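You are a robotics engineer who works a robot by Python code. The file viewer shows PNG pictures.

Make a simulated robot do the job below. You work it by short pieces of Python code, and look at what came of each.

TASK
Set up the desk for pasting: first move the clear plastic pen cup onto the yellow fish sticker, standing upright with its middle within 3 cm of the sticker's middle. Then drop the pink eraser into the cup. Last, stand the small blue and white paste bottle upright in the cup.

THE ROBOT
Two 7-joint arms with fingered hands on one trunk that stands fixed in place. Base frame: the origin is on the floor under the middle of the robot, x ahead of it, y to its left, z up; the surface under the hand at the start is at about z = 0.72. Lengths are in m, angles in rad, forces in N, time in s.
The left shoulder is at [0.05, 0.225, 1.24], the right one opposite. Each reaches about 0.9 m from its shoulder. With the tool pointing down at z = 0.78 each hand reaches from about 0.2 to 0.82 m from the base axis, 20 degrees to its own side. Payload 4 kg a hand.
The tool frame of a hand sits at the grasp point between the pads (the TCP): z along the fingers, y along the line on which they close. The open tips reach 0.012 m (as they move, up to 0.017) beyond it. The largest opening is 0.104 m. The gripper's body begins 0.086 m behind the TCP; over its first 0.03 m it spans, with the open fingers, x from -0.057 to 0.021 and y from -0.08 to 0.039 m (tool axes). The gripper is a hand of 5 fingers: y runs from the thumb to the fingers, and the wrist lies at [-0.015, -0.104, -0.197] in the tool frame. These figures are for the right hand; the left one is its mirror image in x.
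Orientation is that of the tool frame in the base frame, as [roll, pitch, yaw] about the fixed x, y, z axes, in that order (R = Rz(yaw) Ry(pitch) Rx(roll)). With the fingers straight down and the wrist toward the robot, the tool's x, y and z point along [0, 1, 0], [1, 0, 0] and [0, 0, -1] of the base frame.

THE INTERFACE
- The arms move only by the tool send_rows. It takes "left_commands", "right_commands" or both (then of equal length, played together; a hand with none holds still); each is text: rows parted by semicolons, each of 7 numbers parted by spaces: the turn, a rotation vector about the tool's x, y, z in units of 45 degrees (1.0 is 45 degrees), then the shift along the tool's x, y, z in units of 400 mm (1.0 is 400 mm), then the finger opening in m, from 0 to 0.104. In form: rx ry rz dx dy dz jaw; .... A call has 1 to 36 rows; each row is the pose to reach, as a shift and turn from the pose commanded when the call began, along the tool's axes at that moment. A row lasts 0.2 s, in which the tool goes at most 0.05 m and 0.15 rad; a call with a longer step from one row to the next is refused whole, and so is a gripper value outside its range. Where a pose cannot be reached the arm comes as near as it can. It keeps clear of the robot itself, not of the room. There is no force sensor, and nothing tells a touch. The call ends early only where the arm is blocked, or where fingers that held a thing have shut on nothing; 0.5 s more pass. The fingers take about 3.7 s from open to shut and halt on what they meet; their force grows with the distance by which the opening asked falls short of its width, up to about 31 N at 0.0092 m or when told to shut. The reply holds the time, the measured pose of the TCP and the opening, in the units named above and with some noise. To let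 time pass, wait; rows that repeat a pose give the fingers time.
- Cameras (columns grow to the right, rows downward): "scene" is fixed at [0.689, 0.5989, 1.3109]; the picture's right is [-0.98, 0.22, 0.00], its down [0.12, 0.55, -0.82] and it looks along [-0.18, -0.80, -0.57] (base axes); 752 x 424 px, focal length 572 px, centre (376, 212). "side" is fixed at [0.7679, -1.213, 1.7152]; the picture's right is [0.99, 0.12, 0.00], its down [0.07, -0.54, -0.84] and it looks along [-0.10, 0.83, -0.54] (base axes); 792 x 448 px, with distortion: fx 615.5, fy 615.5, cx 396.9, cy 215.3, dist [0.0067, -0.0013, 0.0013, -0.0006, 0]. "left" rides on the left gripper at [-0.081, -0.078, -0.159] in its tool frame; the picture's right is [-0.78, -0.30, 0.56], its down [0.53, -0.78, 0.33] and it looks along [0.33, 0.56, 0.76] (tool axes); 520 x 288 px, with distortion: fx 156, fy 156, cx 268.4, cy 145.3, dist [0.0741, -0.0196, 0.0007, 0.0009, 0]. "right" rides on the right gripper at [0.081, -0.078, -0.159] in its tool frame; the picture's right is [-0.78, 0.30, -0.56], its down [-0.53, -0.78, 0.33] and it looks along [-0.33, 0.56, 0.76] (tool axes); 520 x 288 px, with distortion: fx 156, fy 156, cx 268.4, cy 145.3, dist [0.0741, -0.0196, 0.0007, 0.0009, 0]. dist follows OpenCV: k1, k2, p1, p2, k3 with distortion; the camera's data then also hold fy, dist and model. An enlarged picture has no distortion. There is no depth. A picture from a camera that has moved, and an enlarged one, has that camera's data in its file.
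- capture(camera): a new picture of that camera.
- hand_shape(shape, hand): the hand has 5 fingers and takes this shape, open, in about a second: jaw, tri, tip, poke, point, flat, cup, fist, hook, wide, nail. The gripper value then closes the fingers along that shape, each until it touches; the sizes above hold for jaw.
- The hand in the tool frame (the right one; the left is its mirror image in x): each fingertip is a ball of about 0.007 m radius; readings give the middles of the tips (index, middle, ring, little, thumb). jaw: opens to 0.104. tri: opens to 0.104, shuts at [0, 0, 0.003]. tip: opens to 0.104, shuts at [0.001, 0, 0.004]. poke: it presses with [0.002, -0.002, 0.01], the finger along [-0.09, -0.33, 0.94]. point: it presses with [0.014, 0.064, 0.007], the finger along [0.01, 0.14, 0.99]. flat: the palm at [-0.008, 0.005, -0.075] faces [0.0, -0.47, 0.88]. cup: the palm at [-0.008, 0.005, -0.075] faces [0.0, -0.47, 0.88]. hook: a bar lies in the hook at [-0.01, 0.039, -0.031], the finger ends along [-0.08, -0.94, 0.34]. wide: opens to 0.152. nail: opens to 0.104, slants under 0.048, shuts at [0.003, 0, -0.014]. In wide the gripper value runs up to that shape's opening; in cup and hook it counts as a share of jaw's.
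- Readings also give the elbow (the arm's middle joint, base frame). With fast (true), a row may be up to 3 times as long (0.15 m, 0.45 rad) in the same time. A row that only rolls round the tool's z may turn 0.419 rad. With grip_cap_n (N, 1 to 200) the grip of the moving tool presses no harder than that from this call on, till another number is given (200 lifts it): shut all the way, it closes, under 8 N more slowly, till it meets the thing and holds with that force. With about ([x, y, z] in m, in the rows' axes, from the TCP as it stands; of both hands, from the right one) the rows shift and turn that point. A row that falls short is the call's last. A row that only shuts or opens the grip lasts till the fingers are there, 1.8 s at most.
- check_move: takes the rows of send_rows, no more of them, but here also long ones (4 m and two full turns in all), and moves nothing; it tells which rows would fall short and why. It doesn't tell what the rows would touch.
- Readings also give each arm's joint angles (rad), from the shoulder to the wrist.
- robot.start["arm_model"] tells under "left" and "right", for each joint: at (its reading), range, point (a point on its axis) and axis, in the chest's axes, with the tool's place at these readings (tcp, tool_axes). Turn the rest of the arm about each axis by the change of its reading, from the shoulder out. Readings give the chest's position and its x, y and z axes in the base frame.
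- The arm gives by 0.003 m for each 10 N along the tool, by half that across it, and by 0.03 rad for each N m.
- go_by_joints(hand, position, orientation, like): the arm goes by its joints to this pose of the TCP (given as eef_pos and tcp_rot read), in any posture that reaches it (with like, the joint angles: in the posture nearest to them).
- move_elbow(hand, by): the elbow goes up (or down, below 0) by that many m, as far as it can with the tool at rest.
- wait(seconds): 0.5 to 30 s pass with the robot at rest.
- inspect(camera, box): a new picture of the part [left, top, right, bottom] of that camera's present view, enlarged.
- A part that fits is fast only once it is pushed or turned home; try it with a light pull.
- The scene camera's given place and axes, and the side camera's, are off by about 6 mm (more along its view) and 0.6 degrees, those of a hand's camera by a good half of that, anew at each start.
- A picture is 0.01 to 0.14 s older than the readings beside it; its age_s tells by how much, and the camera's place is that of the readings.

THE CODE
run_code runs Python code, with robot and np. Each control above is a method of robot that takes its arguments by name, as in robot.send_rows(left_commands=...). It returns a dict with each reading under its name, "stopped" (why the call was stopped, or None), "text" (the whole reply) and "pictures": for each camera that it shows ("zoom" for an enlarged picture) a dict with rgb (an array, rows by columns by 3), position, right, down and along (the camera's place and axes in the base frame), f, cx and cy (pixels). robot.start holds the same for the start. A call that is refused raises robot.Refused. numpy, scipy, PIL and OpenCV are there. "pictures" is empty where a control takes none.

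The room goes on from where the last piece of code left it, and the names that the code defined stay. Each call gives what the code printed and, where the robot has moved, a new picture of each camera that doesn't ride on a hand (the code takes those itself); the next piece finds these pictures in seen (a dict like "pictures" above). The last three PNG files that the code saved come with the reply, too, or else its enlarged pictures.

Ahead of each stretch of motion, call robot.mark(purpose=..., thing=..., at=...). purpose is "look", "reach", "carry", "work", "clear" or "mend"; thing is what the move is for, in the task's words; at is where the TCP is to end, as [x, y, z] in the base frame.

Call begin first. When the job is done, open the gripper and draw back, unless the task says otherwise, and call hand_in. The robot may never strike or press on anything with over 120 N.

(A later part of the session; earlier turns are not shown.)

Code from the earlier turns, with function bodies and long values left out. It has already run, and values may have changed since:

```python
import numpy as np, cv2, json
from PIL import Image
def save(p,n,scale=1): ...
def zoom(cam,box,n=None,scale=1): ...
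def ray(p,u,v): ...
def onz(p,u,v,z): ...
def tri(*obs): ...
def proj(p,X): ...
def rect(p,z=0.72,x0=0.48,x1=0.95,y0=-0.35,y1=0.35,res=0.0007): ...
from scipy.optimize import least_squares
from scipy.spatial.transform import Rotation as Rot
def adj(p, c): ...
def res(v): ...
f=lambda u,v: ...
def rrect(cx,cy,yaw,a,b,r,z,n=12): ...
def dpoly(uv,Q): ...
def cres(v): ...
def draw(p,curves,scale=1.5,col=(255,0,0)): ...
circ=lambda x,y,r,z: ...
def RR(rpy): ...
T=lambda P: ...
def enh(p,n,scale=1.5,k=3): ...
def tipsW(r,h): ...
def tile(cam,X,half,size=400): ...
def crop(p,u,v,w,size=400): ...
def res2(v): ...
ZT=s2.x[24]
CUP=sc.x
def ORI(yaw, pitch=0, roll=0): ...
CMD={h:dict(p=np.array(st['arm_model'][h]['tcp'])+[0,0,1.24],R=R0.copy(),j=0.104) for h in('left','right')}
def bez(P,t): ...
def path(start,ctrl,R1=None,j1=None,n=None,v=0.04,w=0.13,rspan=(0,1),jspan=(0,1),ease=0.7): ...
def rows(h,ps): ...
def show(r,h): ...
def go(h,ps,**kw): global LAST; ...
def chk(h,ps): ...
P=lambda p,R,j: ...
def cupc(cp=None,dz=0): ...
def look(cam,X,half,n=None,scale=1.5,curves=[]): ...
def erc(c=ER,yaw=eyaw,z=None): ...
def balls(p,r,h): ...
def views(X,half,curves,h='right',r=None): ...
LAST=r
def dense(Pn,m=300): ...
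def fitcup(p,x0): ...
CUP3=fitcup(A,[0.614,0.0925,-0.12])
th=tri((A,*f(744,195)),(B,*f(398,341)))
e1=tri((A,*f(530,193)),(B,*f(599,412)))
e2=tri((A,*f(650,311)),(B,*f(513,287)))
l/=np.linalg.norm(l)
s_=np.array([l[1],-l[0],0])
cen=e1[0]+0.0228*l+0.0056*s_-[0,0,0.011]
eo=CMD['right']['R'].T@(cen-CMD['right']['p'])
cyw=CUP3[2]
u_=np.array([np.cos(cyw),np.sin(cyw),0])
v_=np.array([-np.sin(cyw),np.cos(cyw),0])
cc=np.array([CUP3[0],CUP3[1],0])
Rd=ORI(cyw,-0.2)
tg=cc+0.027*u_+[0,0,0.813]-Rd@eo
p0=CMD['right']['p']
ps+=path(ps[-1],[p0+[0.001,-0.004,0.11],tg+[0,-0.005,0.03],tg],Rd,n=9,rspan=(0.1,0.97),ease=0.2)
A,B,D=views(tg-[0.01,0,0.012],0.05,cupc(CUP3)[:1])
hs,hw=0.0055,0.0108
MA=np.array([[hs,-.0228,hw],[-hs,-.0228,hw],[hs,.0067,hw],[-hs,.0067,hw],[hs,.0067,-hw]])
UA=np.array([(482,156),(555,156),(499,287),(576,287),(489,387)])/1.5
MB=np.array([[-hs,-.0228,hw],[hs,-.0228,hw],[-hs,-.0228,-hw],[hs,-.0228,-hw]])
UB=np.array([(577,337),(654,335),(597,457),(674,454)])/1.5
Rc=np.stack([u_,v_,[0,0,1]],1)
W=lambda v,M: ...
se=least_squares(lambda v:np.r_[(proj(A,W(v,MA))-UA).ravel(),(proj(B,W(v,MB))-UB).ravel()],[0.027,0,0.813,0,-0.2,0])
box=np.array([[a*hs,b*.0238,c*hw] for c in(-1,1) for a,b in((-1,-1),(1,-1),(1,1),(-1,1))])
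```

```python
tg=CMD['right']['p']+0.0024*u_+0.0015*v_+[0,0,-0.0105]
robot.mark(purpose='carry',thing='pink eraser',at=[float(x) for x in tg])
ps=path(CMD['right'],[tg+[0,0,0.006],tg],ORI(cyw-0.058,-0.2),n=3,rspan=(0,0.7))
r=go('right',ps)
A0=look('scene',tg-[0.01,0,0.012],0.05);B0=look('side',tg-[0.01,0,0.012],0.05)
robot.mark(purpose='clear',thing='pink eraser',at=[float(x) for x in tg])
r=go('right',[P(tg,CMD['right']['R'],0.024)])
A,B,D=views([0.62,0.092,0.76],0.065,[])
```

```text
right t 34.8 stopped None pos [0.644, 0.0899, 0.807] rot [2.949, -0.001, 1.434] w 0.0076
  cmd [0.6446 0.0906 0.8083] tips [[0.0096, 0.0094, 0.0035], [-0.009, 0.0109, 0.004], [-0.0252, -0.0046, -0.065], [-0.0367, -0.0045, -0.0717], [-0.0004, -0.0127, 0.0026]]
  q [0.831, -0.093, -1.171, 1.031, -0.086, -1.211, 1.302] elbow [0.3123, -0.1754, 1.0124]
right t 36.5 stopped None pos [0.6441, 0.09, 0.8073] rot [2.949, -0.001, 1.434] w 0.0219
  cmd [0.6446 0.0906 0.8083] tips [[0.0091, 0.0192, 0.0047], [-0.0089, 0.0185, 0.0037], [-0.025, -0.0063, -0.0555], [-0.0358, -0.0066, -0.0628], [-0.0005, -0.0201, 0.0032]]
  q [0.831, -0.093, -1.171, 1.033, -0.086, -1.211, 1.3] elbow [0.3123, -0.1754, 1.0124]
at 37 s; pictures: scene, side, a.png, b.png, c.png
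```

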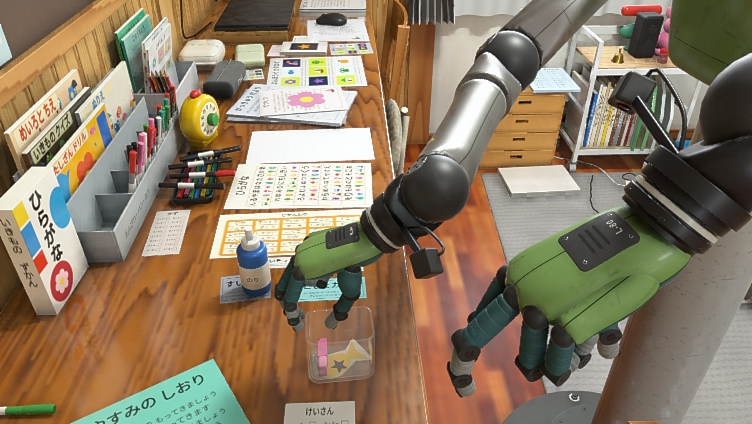

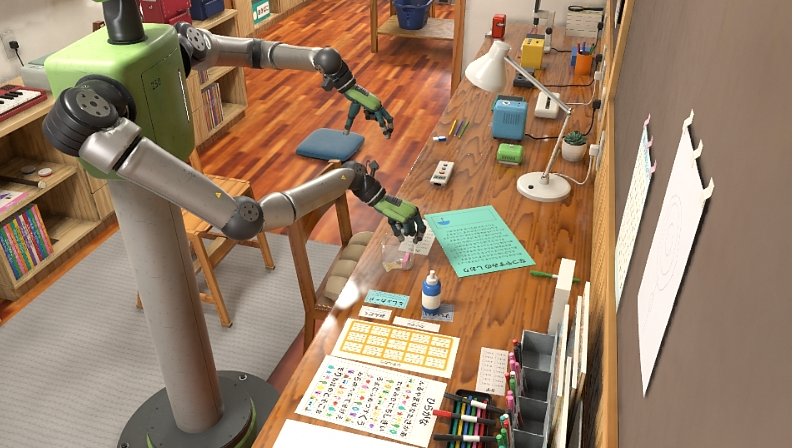

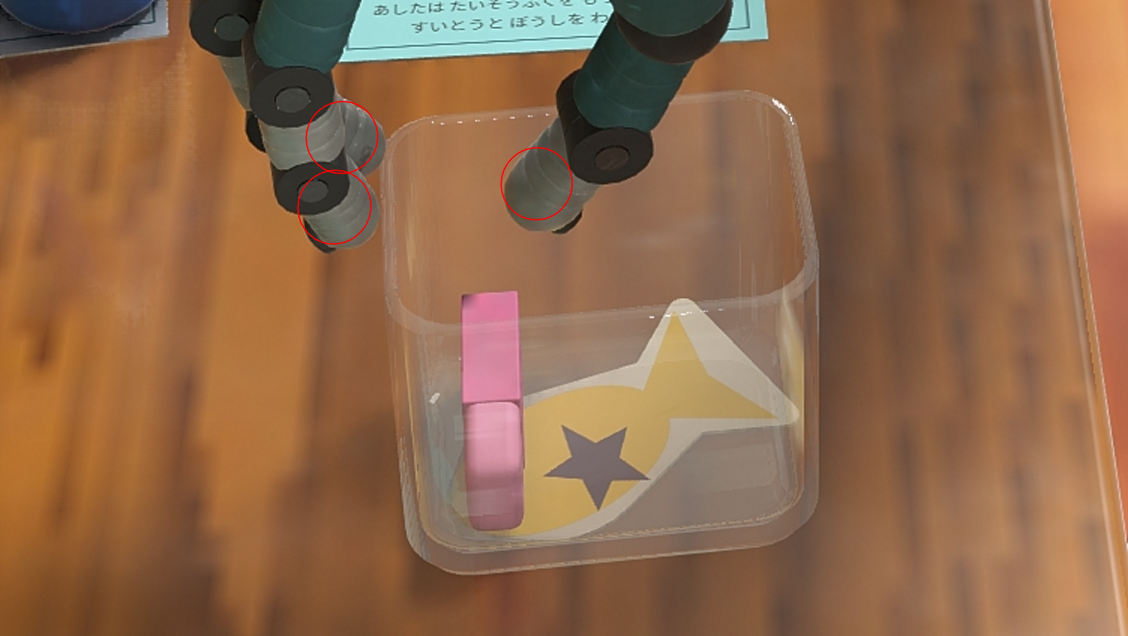

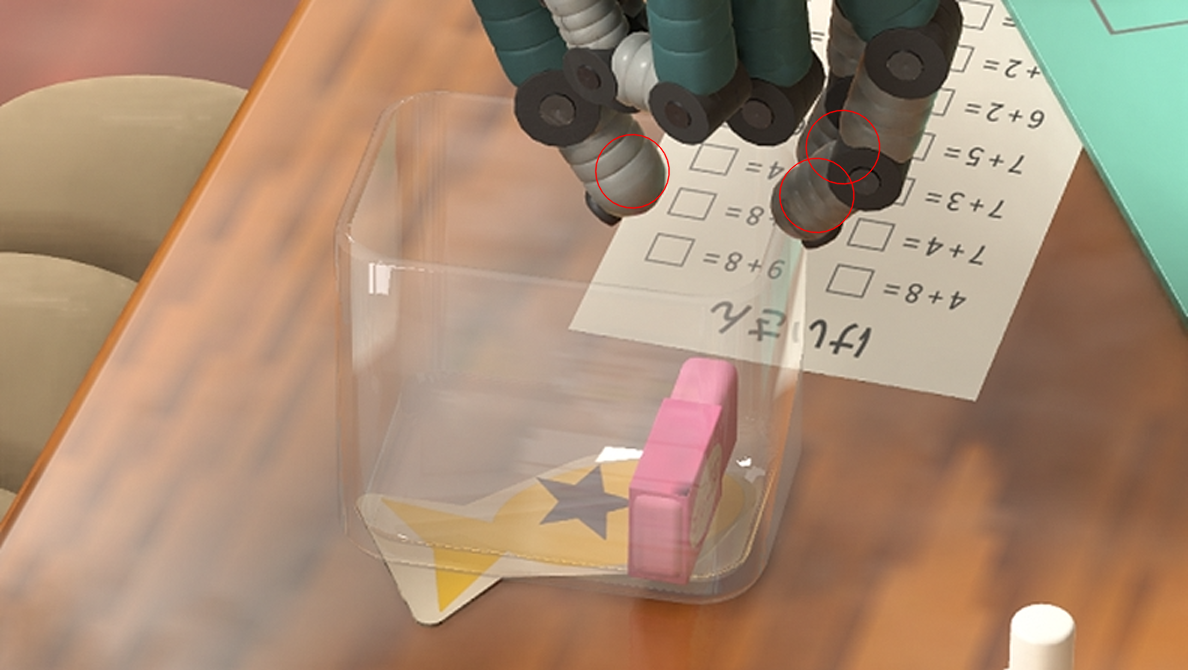

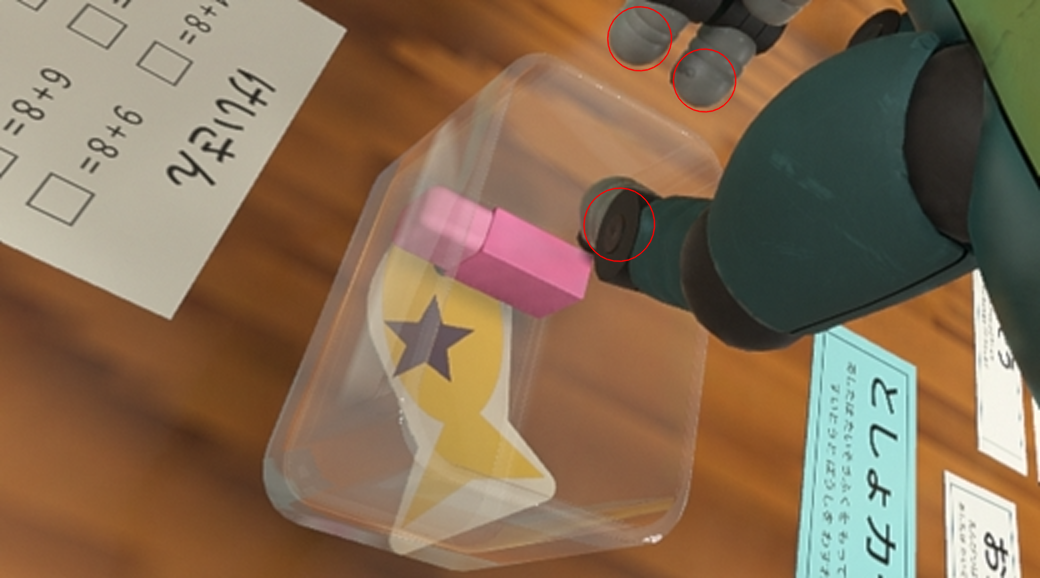

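```python
CUP4=fitcup(A,CUP3[:3]);print(CUP4)
MA=np.array([[hs,-.0228,hw],[-hs,-.0228,hw],[hs,.0067,hw],[-hs,.0067,hw]]);UA=np.array([(461,294),(518,291),(464,402),(522,400)])/1.5
MB=np.array([[-hs,-.0228,hw],[hs,-.0228,hw],[-hs,-.0228,-hw],[hs,-.0228,-hw],[-hs,.0067,hw],[hs,.0067,hw]]);UB=np.array([(629,486),(691,493),(629,578),(688,585),(664,398),(723,405)])/1.5
se=least_squares(lambda v:np.r_[(proj(A,W(v,MA))-UA).ravel(),(proj(B,W(v,MB))-UB).ravel()],[0.027,0,0.735,0,0,0])
print(se.x,se.cost);print((W(se.x,box)-cc)@Rc)
bx,by=0.7149,-0.079
prof=[(0.0215,0.005),(0.0215,0.075),(0.012,0.084),(0.012,0.095),(0.005,0.114)]
cv=[circ(bx,by,r_,ZT+z) for r_,z in prof]
Bs=look('scene',[bx,by,0.775],0.062,'a',curves=cv);Bd=look('side',[bx,by,0.775],0.062,'b',curves=cv)
```

```text
[ 0.6132  0.0941 -0.081   0.0841  0.059   0.0106  0.0746  0.0823  0.0529]
[ 0.023  -0.0032  0.7332 -0.0108 -0.0101 -0.0301] 14.466138056977186
[[ 0.0168 -0.027   0.7226]
 [ 0.0278 -0.0273  0.7227]
 [ 0.0293  0.0203  0.7222]
 [ 0.0183  0.0206  0.7221]
 [ 0.0166 -0.0267  0.7442]
 [ 0.0276 -0.0271  0.7443]
 [ 0.0291  0.0205  0.7438]
 [ 0.0181  0.0208  0.7437]]
at 37 s; pictures: a.png, b.png
```

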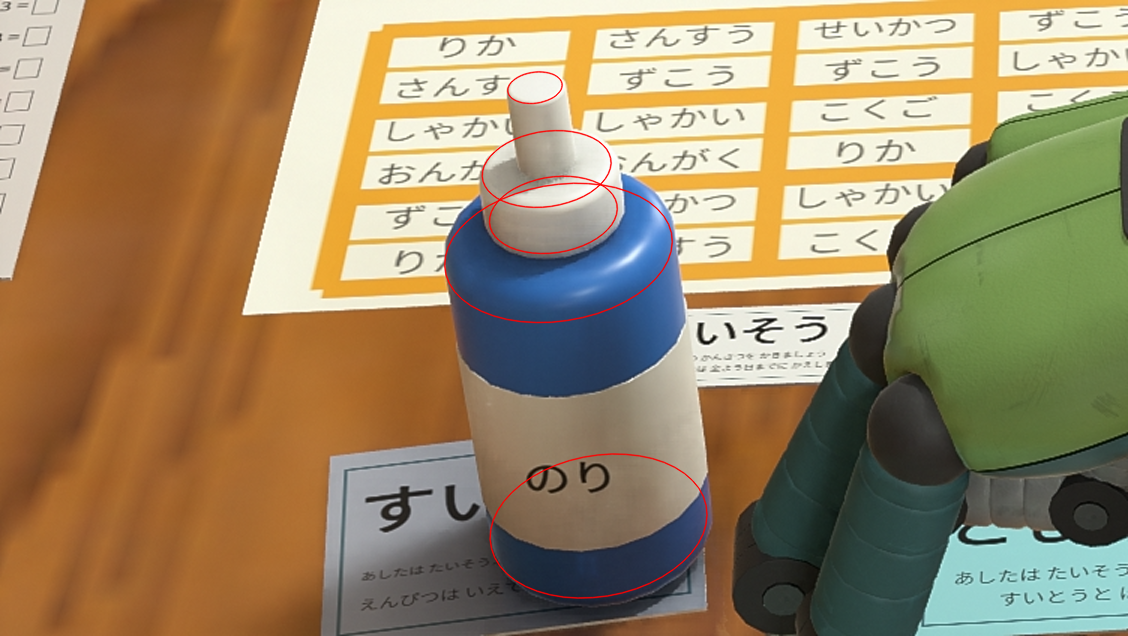

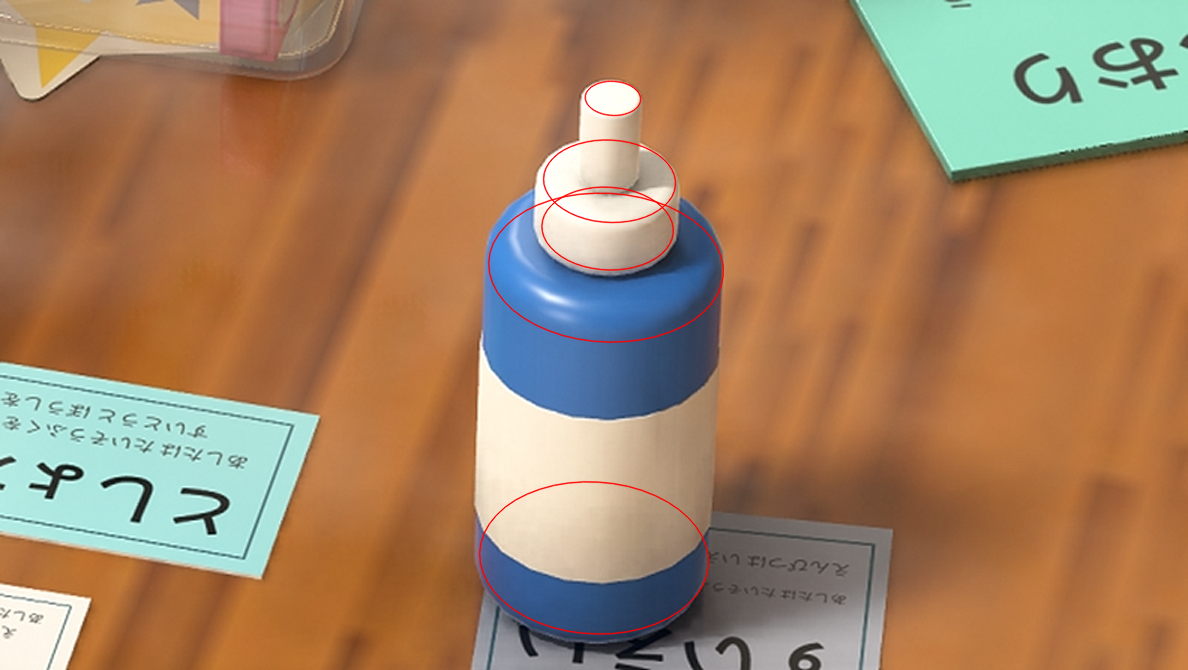

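```python
bx,by=0.7143,-0.079
Rb=ORI(0.25);tb=np.array([bx+0.003,by+0.0005,0.815])
robot.mark(purpose='reach',thing='small blue and white paste bottle',at=[float(x) for x in tb])
p0=CMD['right']['p']
ps=path(CMD['right'],[p0+[0,-0.005,0.07],[tb[0],tb[1],0.92],[tb[0],tb[1],0.836]],Rb,0.048,v=0.03,jspan=(0.1,0.8),rspan=(0.08,0.9))
print(np.array([q['p'] for q in ps]))
r=go('right',ps)
def botc(x,y,z0):
    return [circ(x,y,r_,z0+z) for r_,z in [(0.022,0.004),(0.022,0.075),(0.013,0.084),(0.013,0.095),(0.005,0.114)]]
A,B,D=views([bx,by,0.815],0.045,botc(bx,by,ZT)[2:])
```

```text
[[ 0.6451  0.0887  0.8187]
 [ 0.648   0.0813  0.8341]
 [ 0.654   0.0667  0.8503]
 [ 0.6628  0.0461  0.8645]
 [ 0.6734  0.0215  0.8752]
 [ 0.6849 -0.005   0.8815]
 [ 0.6965 -0.0313  0.8823]
 [ 0.7068 -0.0548  0.876 ]
 [ 0.714  -0.0711  0.8622]
 [ 0.7169 -0.0776  0.8465]
 [ 0.7173 -0.0785  0.836 ]]
right t 39.2 stopped None pos [0.7167, -0.0792, 0.836] rot [-3.139, 0.0, 1.815] w 0.0451
  cmd [ 0.7173 -0.0785  0.836 ] tips [[0.0091, 0.0299, 0.0054], [-0.0089, 0.0312, 0.0039], [-0.025, -0.0063, -0.0555], [-0.0369, -0.0083, -0.062], [-0.0004, -0.0322, 0.0031]]
  q [1.011, 0.265, -1.11, 1.004, 0.677, -0.92, 0.492] elbow [0.3429, -0.2997, 1.0648]
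at 39 s; pictures: scene, side, a.png, b.png, c.png
```

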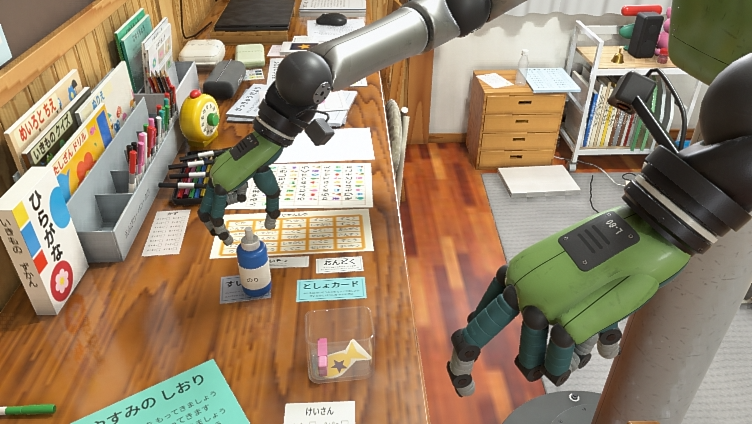

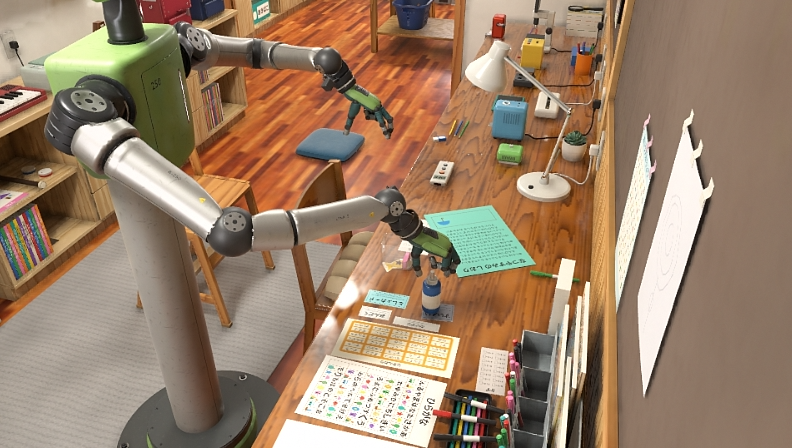

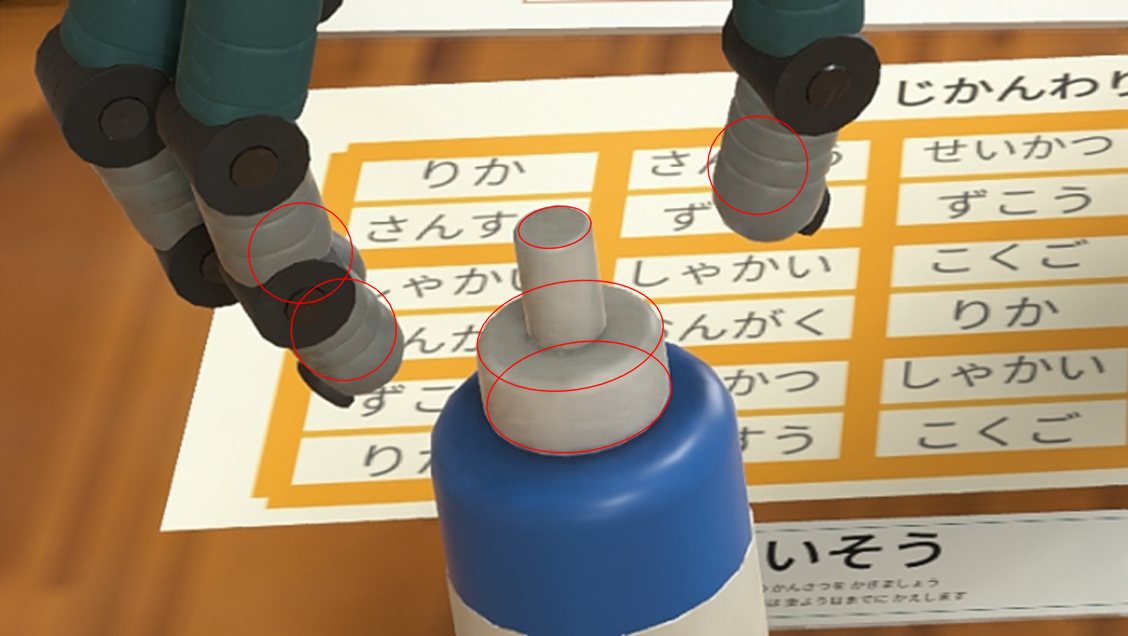

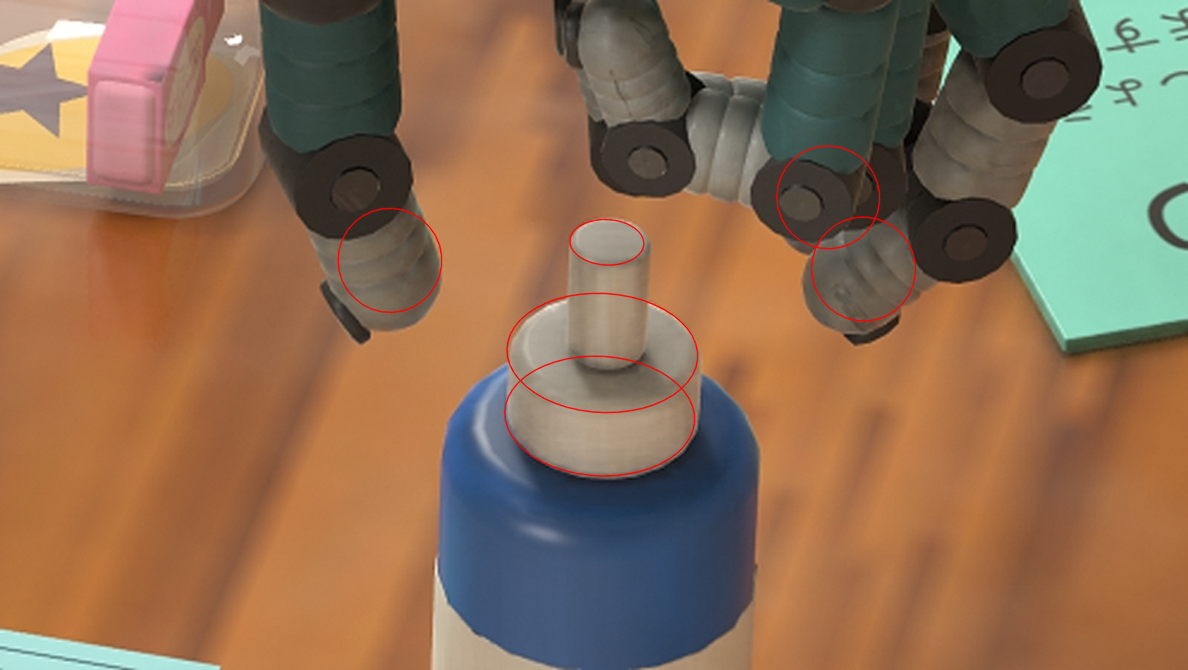

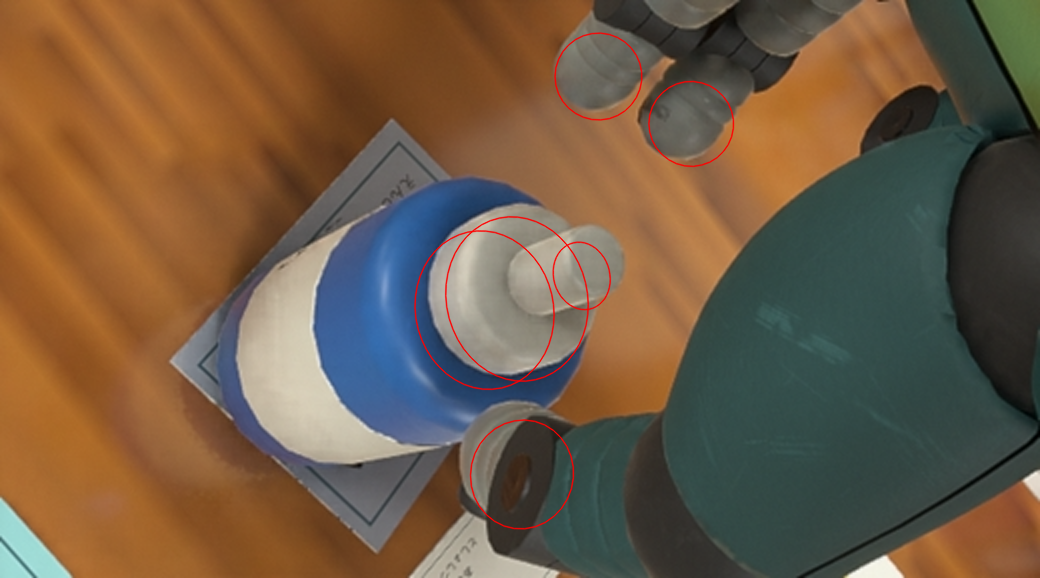

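```python
print(tri((A,*f(767,188)),(B,*f(385,277))),onz(A,*f(353,343),0.8298),onz(B,*f(855,284),0.8298))
tb=np.array([0.7168,-0.0793,0.8148])
robot.mark(purpose='reach',thing='small blue and white paste bottle',at=[float(x) for x in tb])
ps=path(CMD['right'],[tb],j1=0.038,n=3)
ps+=[P(tb,Rb,0.0)]
r=go('right',ps,grip_cap_n=11)
A,B,D=views([bx,by,0.805],0.045,botc(bx,by,ZT)[2:])
```

```text
(array([ 0.6848, -0.0865,  0.8294]), [0.00016823689668426828, 0.00016823689668410587]) [ 0.7423 -0.0607  0.8298] [ 0.7482 -0.0809  0.8298]
right t 41.7 stopped None pos [0.7156, -0.0798, 0.8147] rot [-3.139, 0.0, 1.823] w 0.022
  cmd [ 0.7168 -0.0793  0.8148] tips [[0.0093, 0.0181, 0.0053], [-0.0086, 0.0167, 0.0016], [-0.0251, -0.0071, -0.06], [-0.0352, -0.0062, -0.0657], [-0.0003, -0.0186, 0.0032]]
  q [0.988, 0.251, -1.114, 0.963, 0.674, -0.874, 0.471] elbow [0.342, -0.2939, 1.0607]
at 42 s; pictures: scene, side, a.png, b.png, c.png
```

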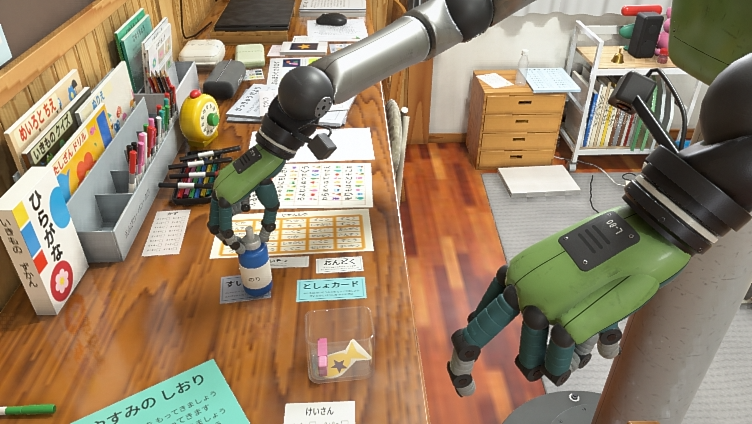

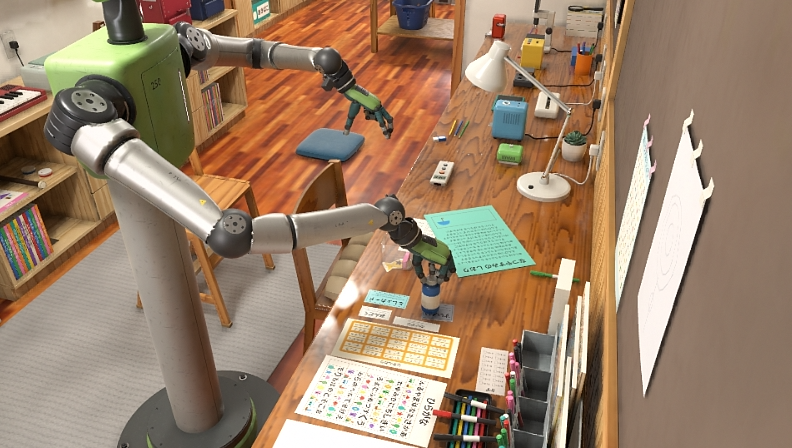

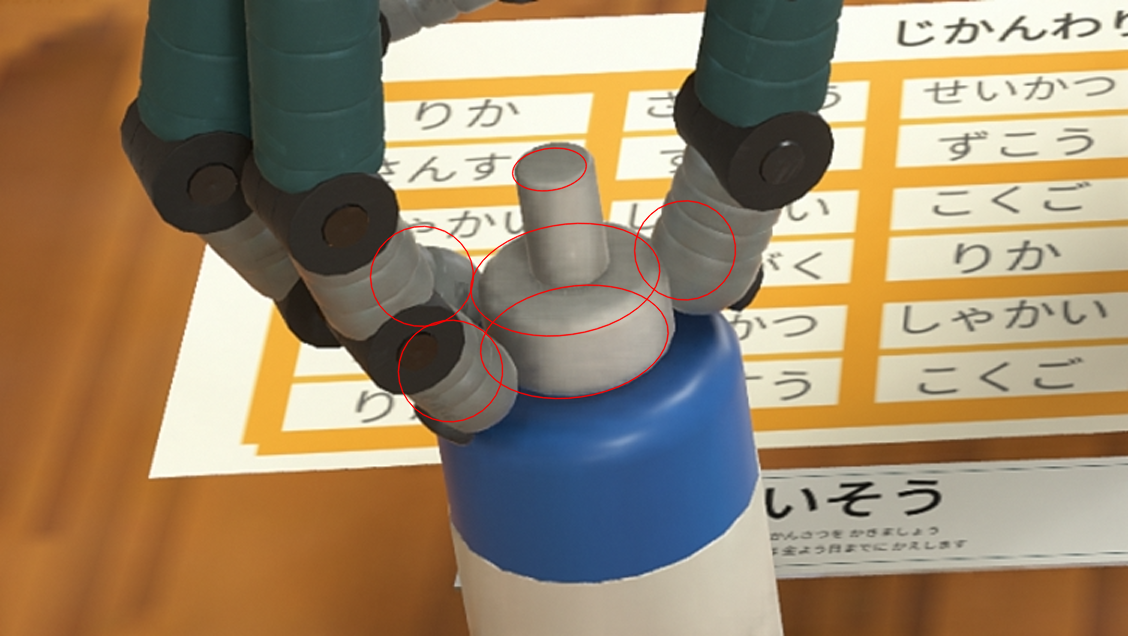

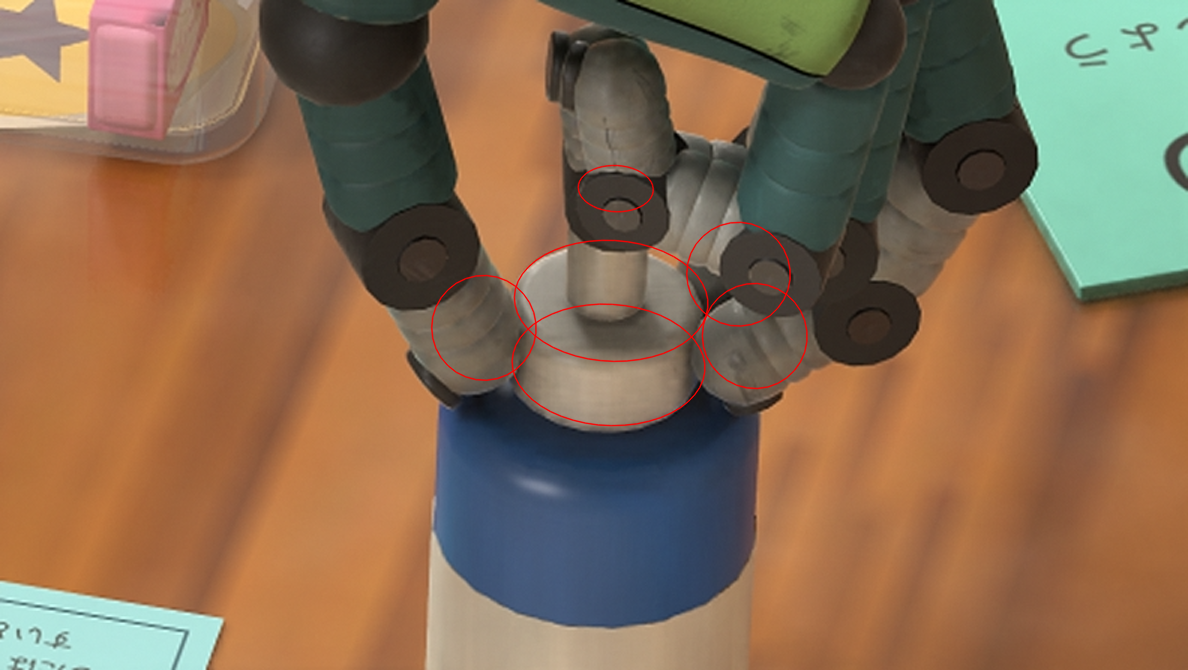

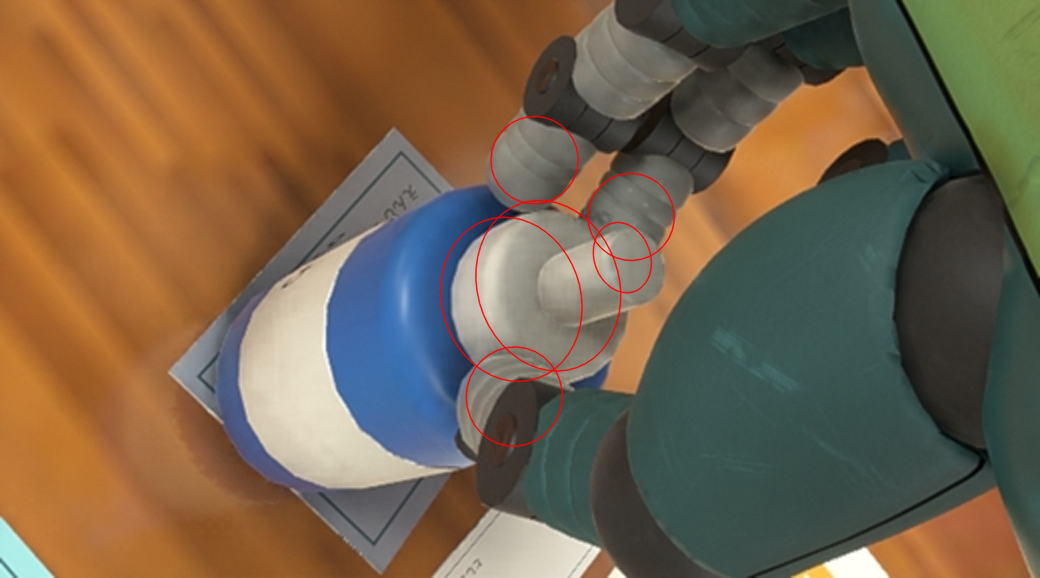

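```python
cc=np.array([CUP4[0],CUP4[1],0]);bt=cc-0.0115*u_
robot.mark(purpose='carry',thing='small blue and white paste bottle',at=[float(bt[0]+0.003),float(bt[1]),0.819])
G0=robot.inspect(camera='right',box=[150,105,370,225])['pictures']['zoom']
r=go('right',path(CMD['right'],[tb+[0,0,0.016]],n=3,ease=0.3))
G1=robot.inspect(camera='right',box=[150,105,370,225])['pictures']['zoom']
Image.fromarray(cv2.resize(np.vstack([G0['rgb'],G1['rgb']]),None,fx=1.7,fy=1.7,interpolation=cv2.INTER_CUBIC)).save('c.png')
cv=botc(bx-0.001,by,ZT+0.016)
A=look('scene',[bx,by,0.79],0.07,'a',curves=cv);B=look('side',[bx,by,0.79],0.07,'b',curves=cv)
```

```text
right t 42.8 stopped None pos [0.716, -0.0806, 0.83] rot [-3.139, 0.0, 1.823] w 0.0186
  cmd [ 0.7168 -0.0793  0.8308] tips [[0.0092, 0.0151, 0.005], [-0.0082, 0.0168, 0.0033], [-0.0249, -0.0042, -0.0655], [-0.037, -0.006, -0.0702], [0.0002, -0.0175, 0.0032]]
  q [1.0, 0.267, -1.105, 1.002, 0.675, -0.909, 0.478] elbow [0.3446, -0.3033, 1.0609]
at 43 s; pictures: scene, side, c.png, a.png, b.png
```

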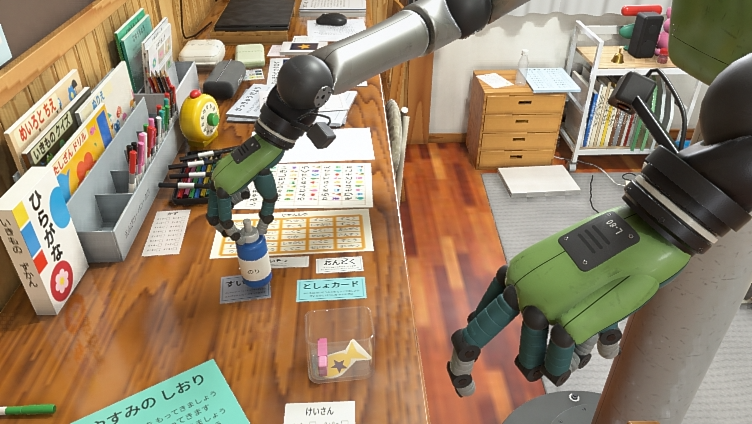

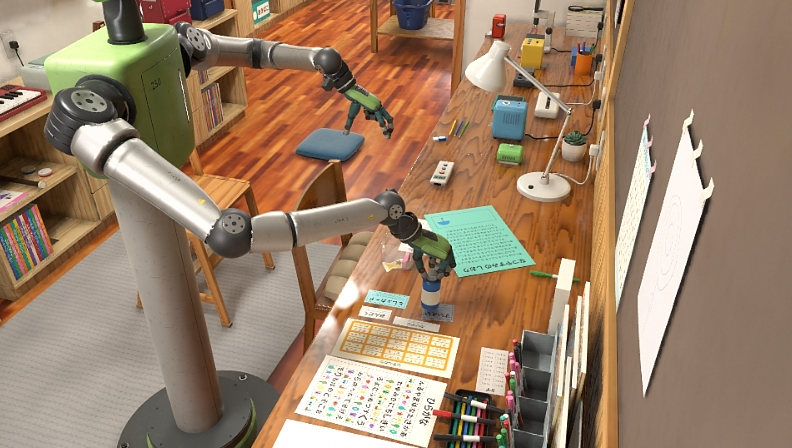

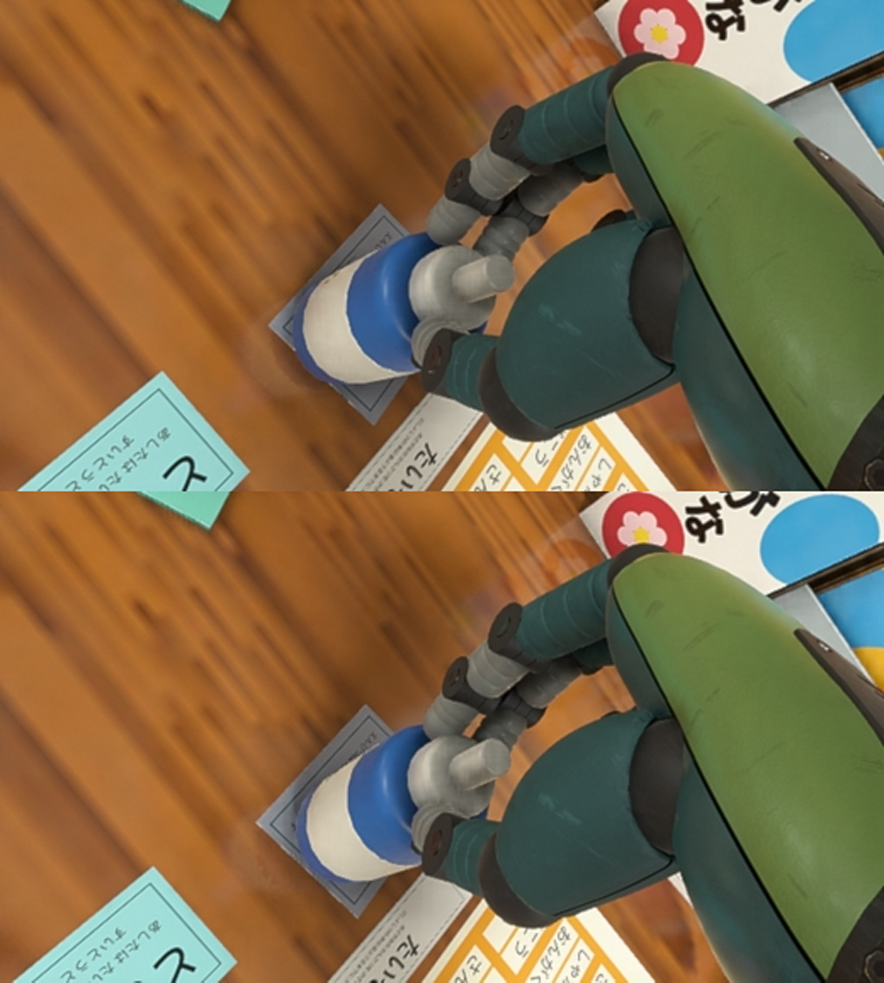

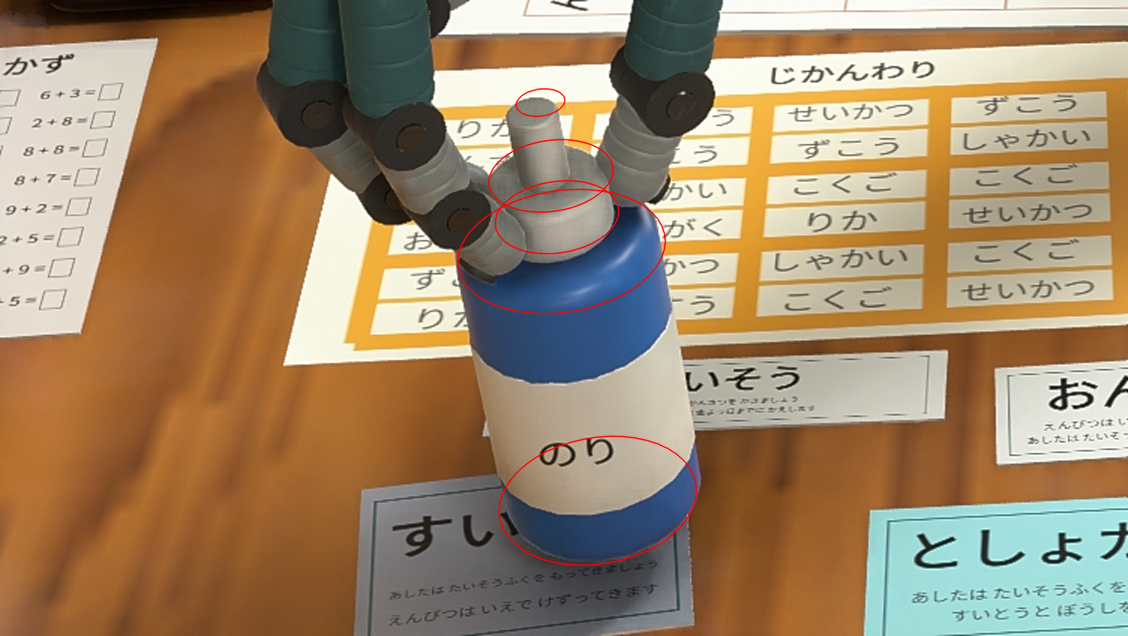

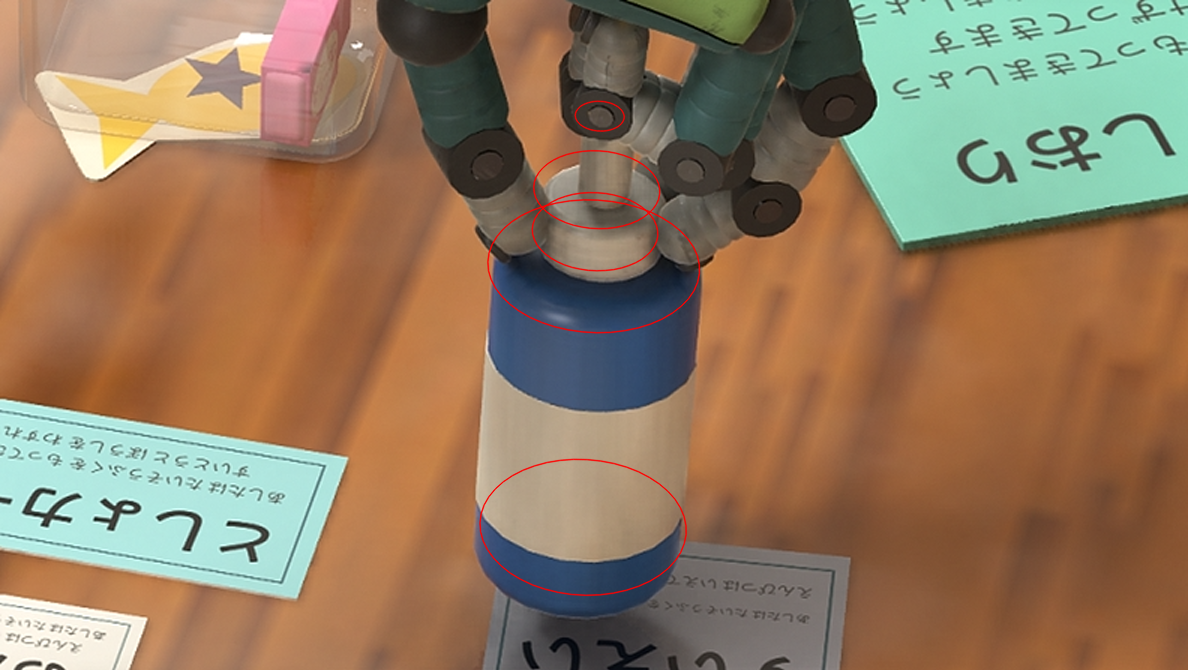

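```python
bxx=[215,140,305,200]
G0=robot.inspect(camera='right',box=bxx)['pictures']['zoom']
A0=look('scene',[bx,by,0.825],0.035);B0=look('side',[bx,by,0.825],0.04)
r=robot.wait(seconds=1.0);LAST=r;show(r,'right')
G1=robot.inspect(camera='right',box=bxx)['pictures']['zoom']
A1=look('scene',[bx,by,0.825],0.035);B1=look('side',[bx,by,0.825],0.04)
for n,(a,b) in zip('abc',((A0,A1),(B0,B1),(G0,G1))):
    d=np.clip(128+2*(b['rgb'].astype(int)-a['rgb']),0,255).astype(np.uint8)
    Image.fromarray(np.vstack([a['rgb'],b['rgb'],d])).save(n+'.png')
```

```text
right t 43.8 stopped None pos [0.7159, -0.0803, 0.8297] rot [-3.139, 0.0, 1.823] w 0.0186
  cmd [ 0.7168 -0.0793  0.8308] tips [[0.0087, 0.0148, 0.0044], [-0.0082, 0.0168, 0.0033], [-0.0252, -0.0057, -0.0661], [-0.0366, -0.0061, -0.0714], [0.0002, -0.0175, 0.0032]]
  q [1.0, 0.265, -1.105, 1.0, 0.675, -0.909, 0.476] elbow [0.3446, -0.3033, 1.0609]
at 44 s; pictures: scene, side, a.png, b.png, c.png
```

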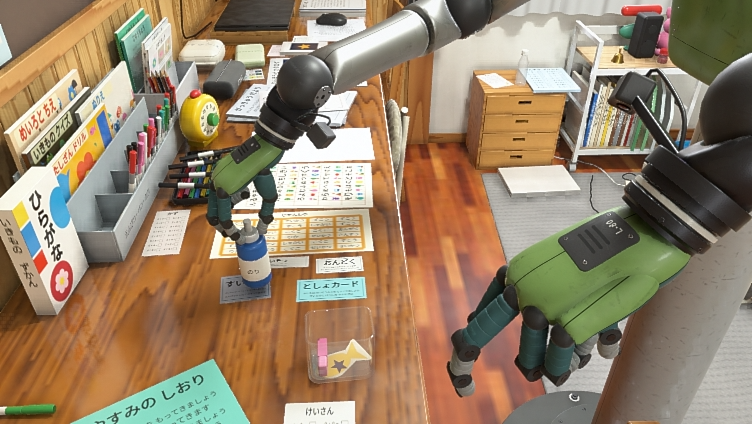

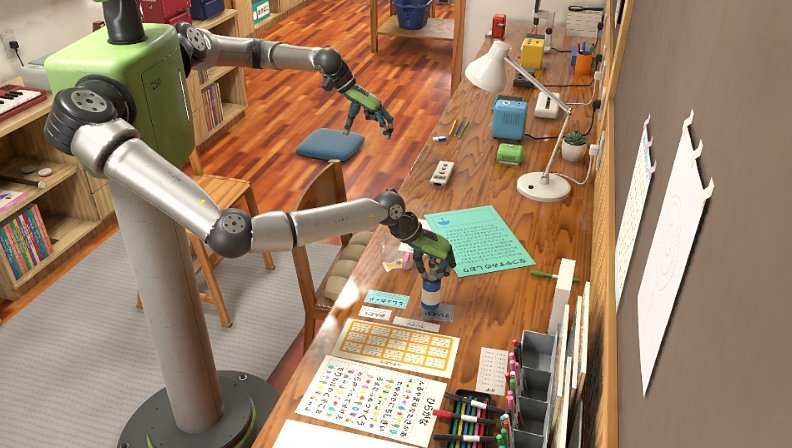

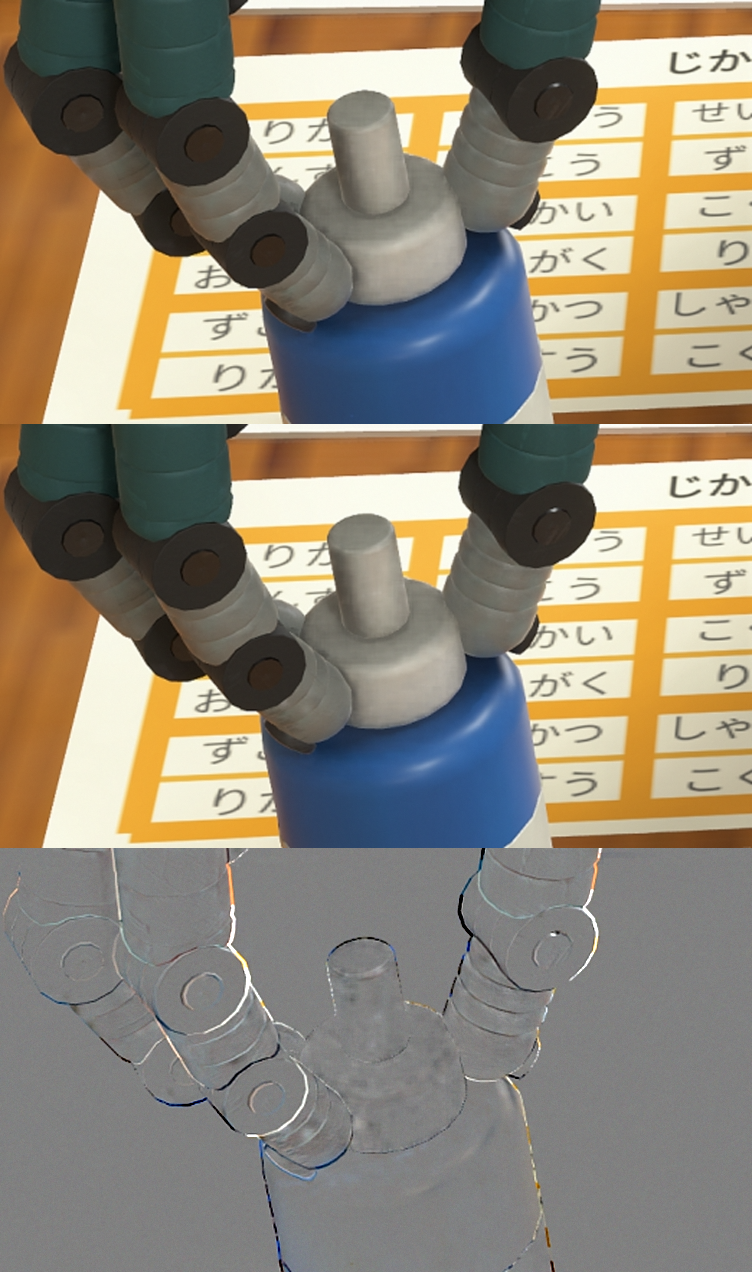

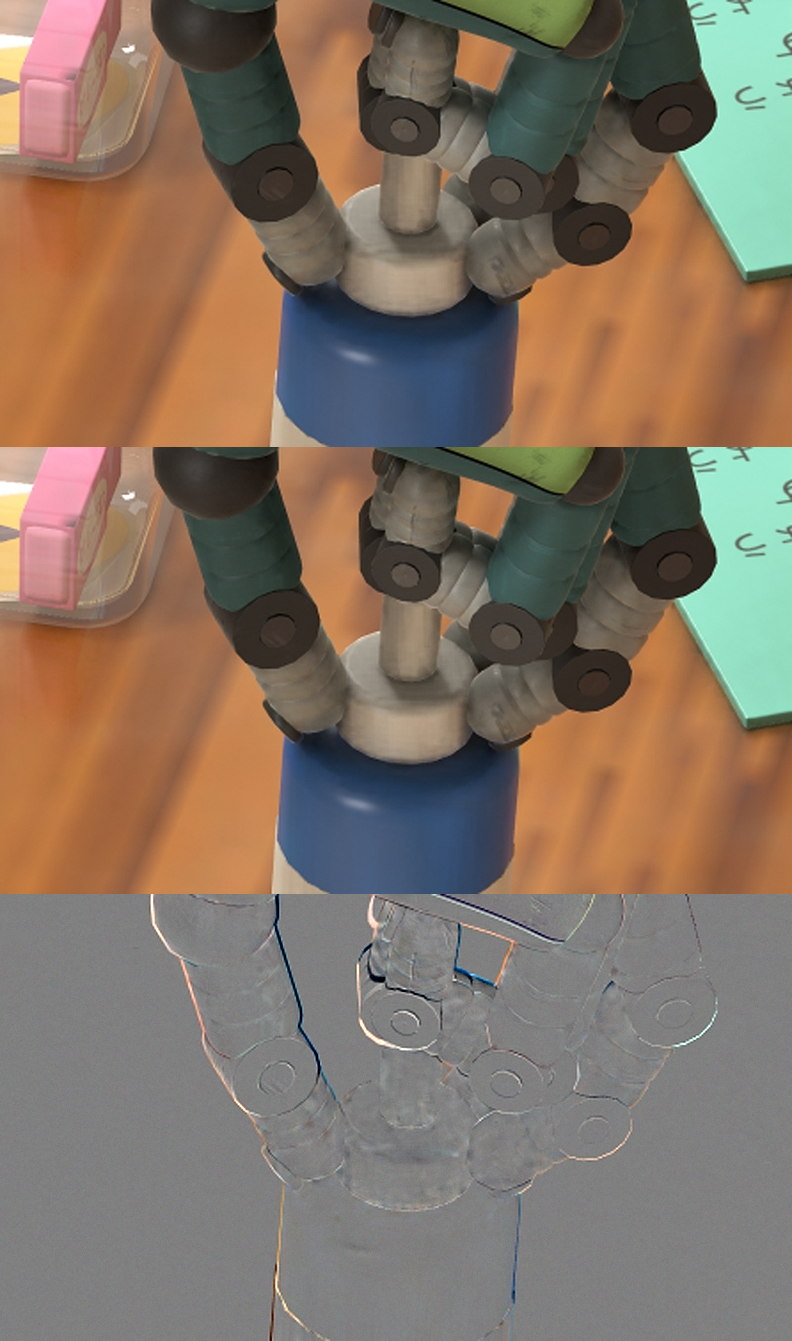

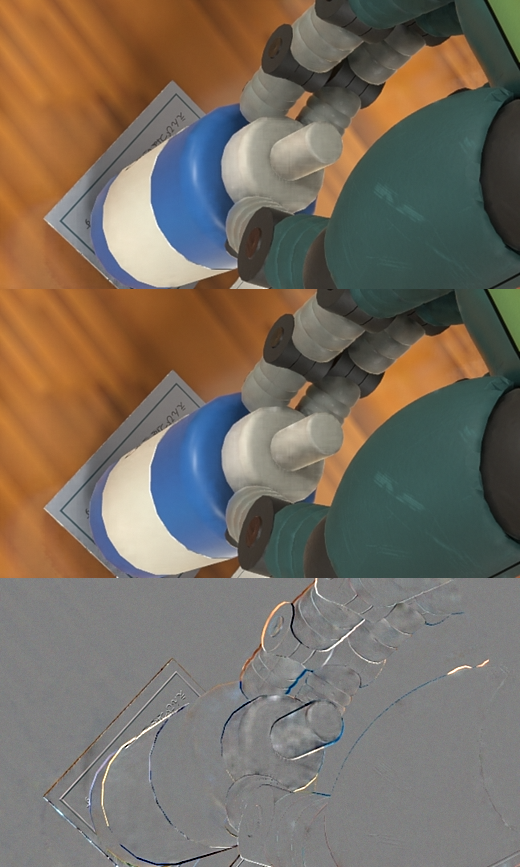

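```python
tg=np.array([bt[0]+0.003,bt[1]+0.002,0.904])
robot.mark(purpose='carry',thing='small blue and white paste bottle',at=[float(tg[0]),float(tg[1]),0.820])
p0=CMD['right']['p']
ps=path(CMD['right'],[p0+[0,0,0.095],[tg[0]+0.015,tg[1]-0.025,0.95],tg],v=0.025,ease=0.8)
print(np.array([q['p'] for q in ps]))
r=go('right',ps)
cv=botc(bt[0],bt[1],0.8055)+cupc(CUP4)[:1]
X=[bt[0],bt[1],0.845]
A=look('scene',X,0.075,'a',curves=cv);B=look('side',X,0.075,'b',curves=cv);D=look('right',[bt[0],bt[1],0.82],0.06,'c',2)
```

```text
[[ 0.7167 -0.0791  0.837 ]
 [ 0.7157 -0.0776  0.8478]
 [ 0.7129 -0.0732  0.862 ]
 [ 0.7075 -0.0648  0.8774]
 [ 0.6993 -0.052   0.892 ]
 [ 0.689  -0.0358  0.9044]
 [ 0.6772 -0.0174  0.9142]
 [ 0.6646  0.0024  0.9211]
 [ 0.6518  0.0223  0.9252]
 [ 0.6396  0.0416  0.9266]
 [ 0.6283  0.0593  0.9253]
 [ 0.6187  0.0746  0.9214]
 [ 0.6113  0.0863  0.9155]
 [ 0.6068  0.0937  0.9088]
 [ 0.6048  0.097   0.904 ]]
right t 47.1 stopped None pos [0.6054, 0.0977, 0.9045] rot [-3.139, 0.0, 1.823] w 0.0181
  cmd [0.6048 0.097  0.904 ] tips [[0.0093, 0.0146, 0.0052], [-0.0086, 0.0158, 0.0023], [-0.0252, -0.0057, -0.0661], [-0.0366, -0.0061, -0.0714], [0.0002, -0.0175, 0.0032]]
  q [1.019, 0.077, -1.204, 1.358, 0.463, -1.309, 0.904] elbow [0.3526, -0.2322, 1.0649]
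at 47 s; pictures: scene, side, a.png, b.png, c.png
```

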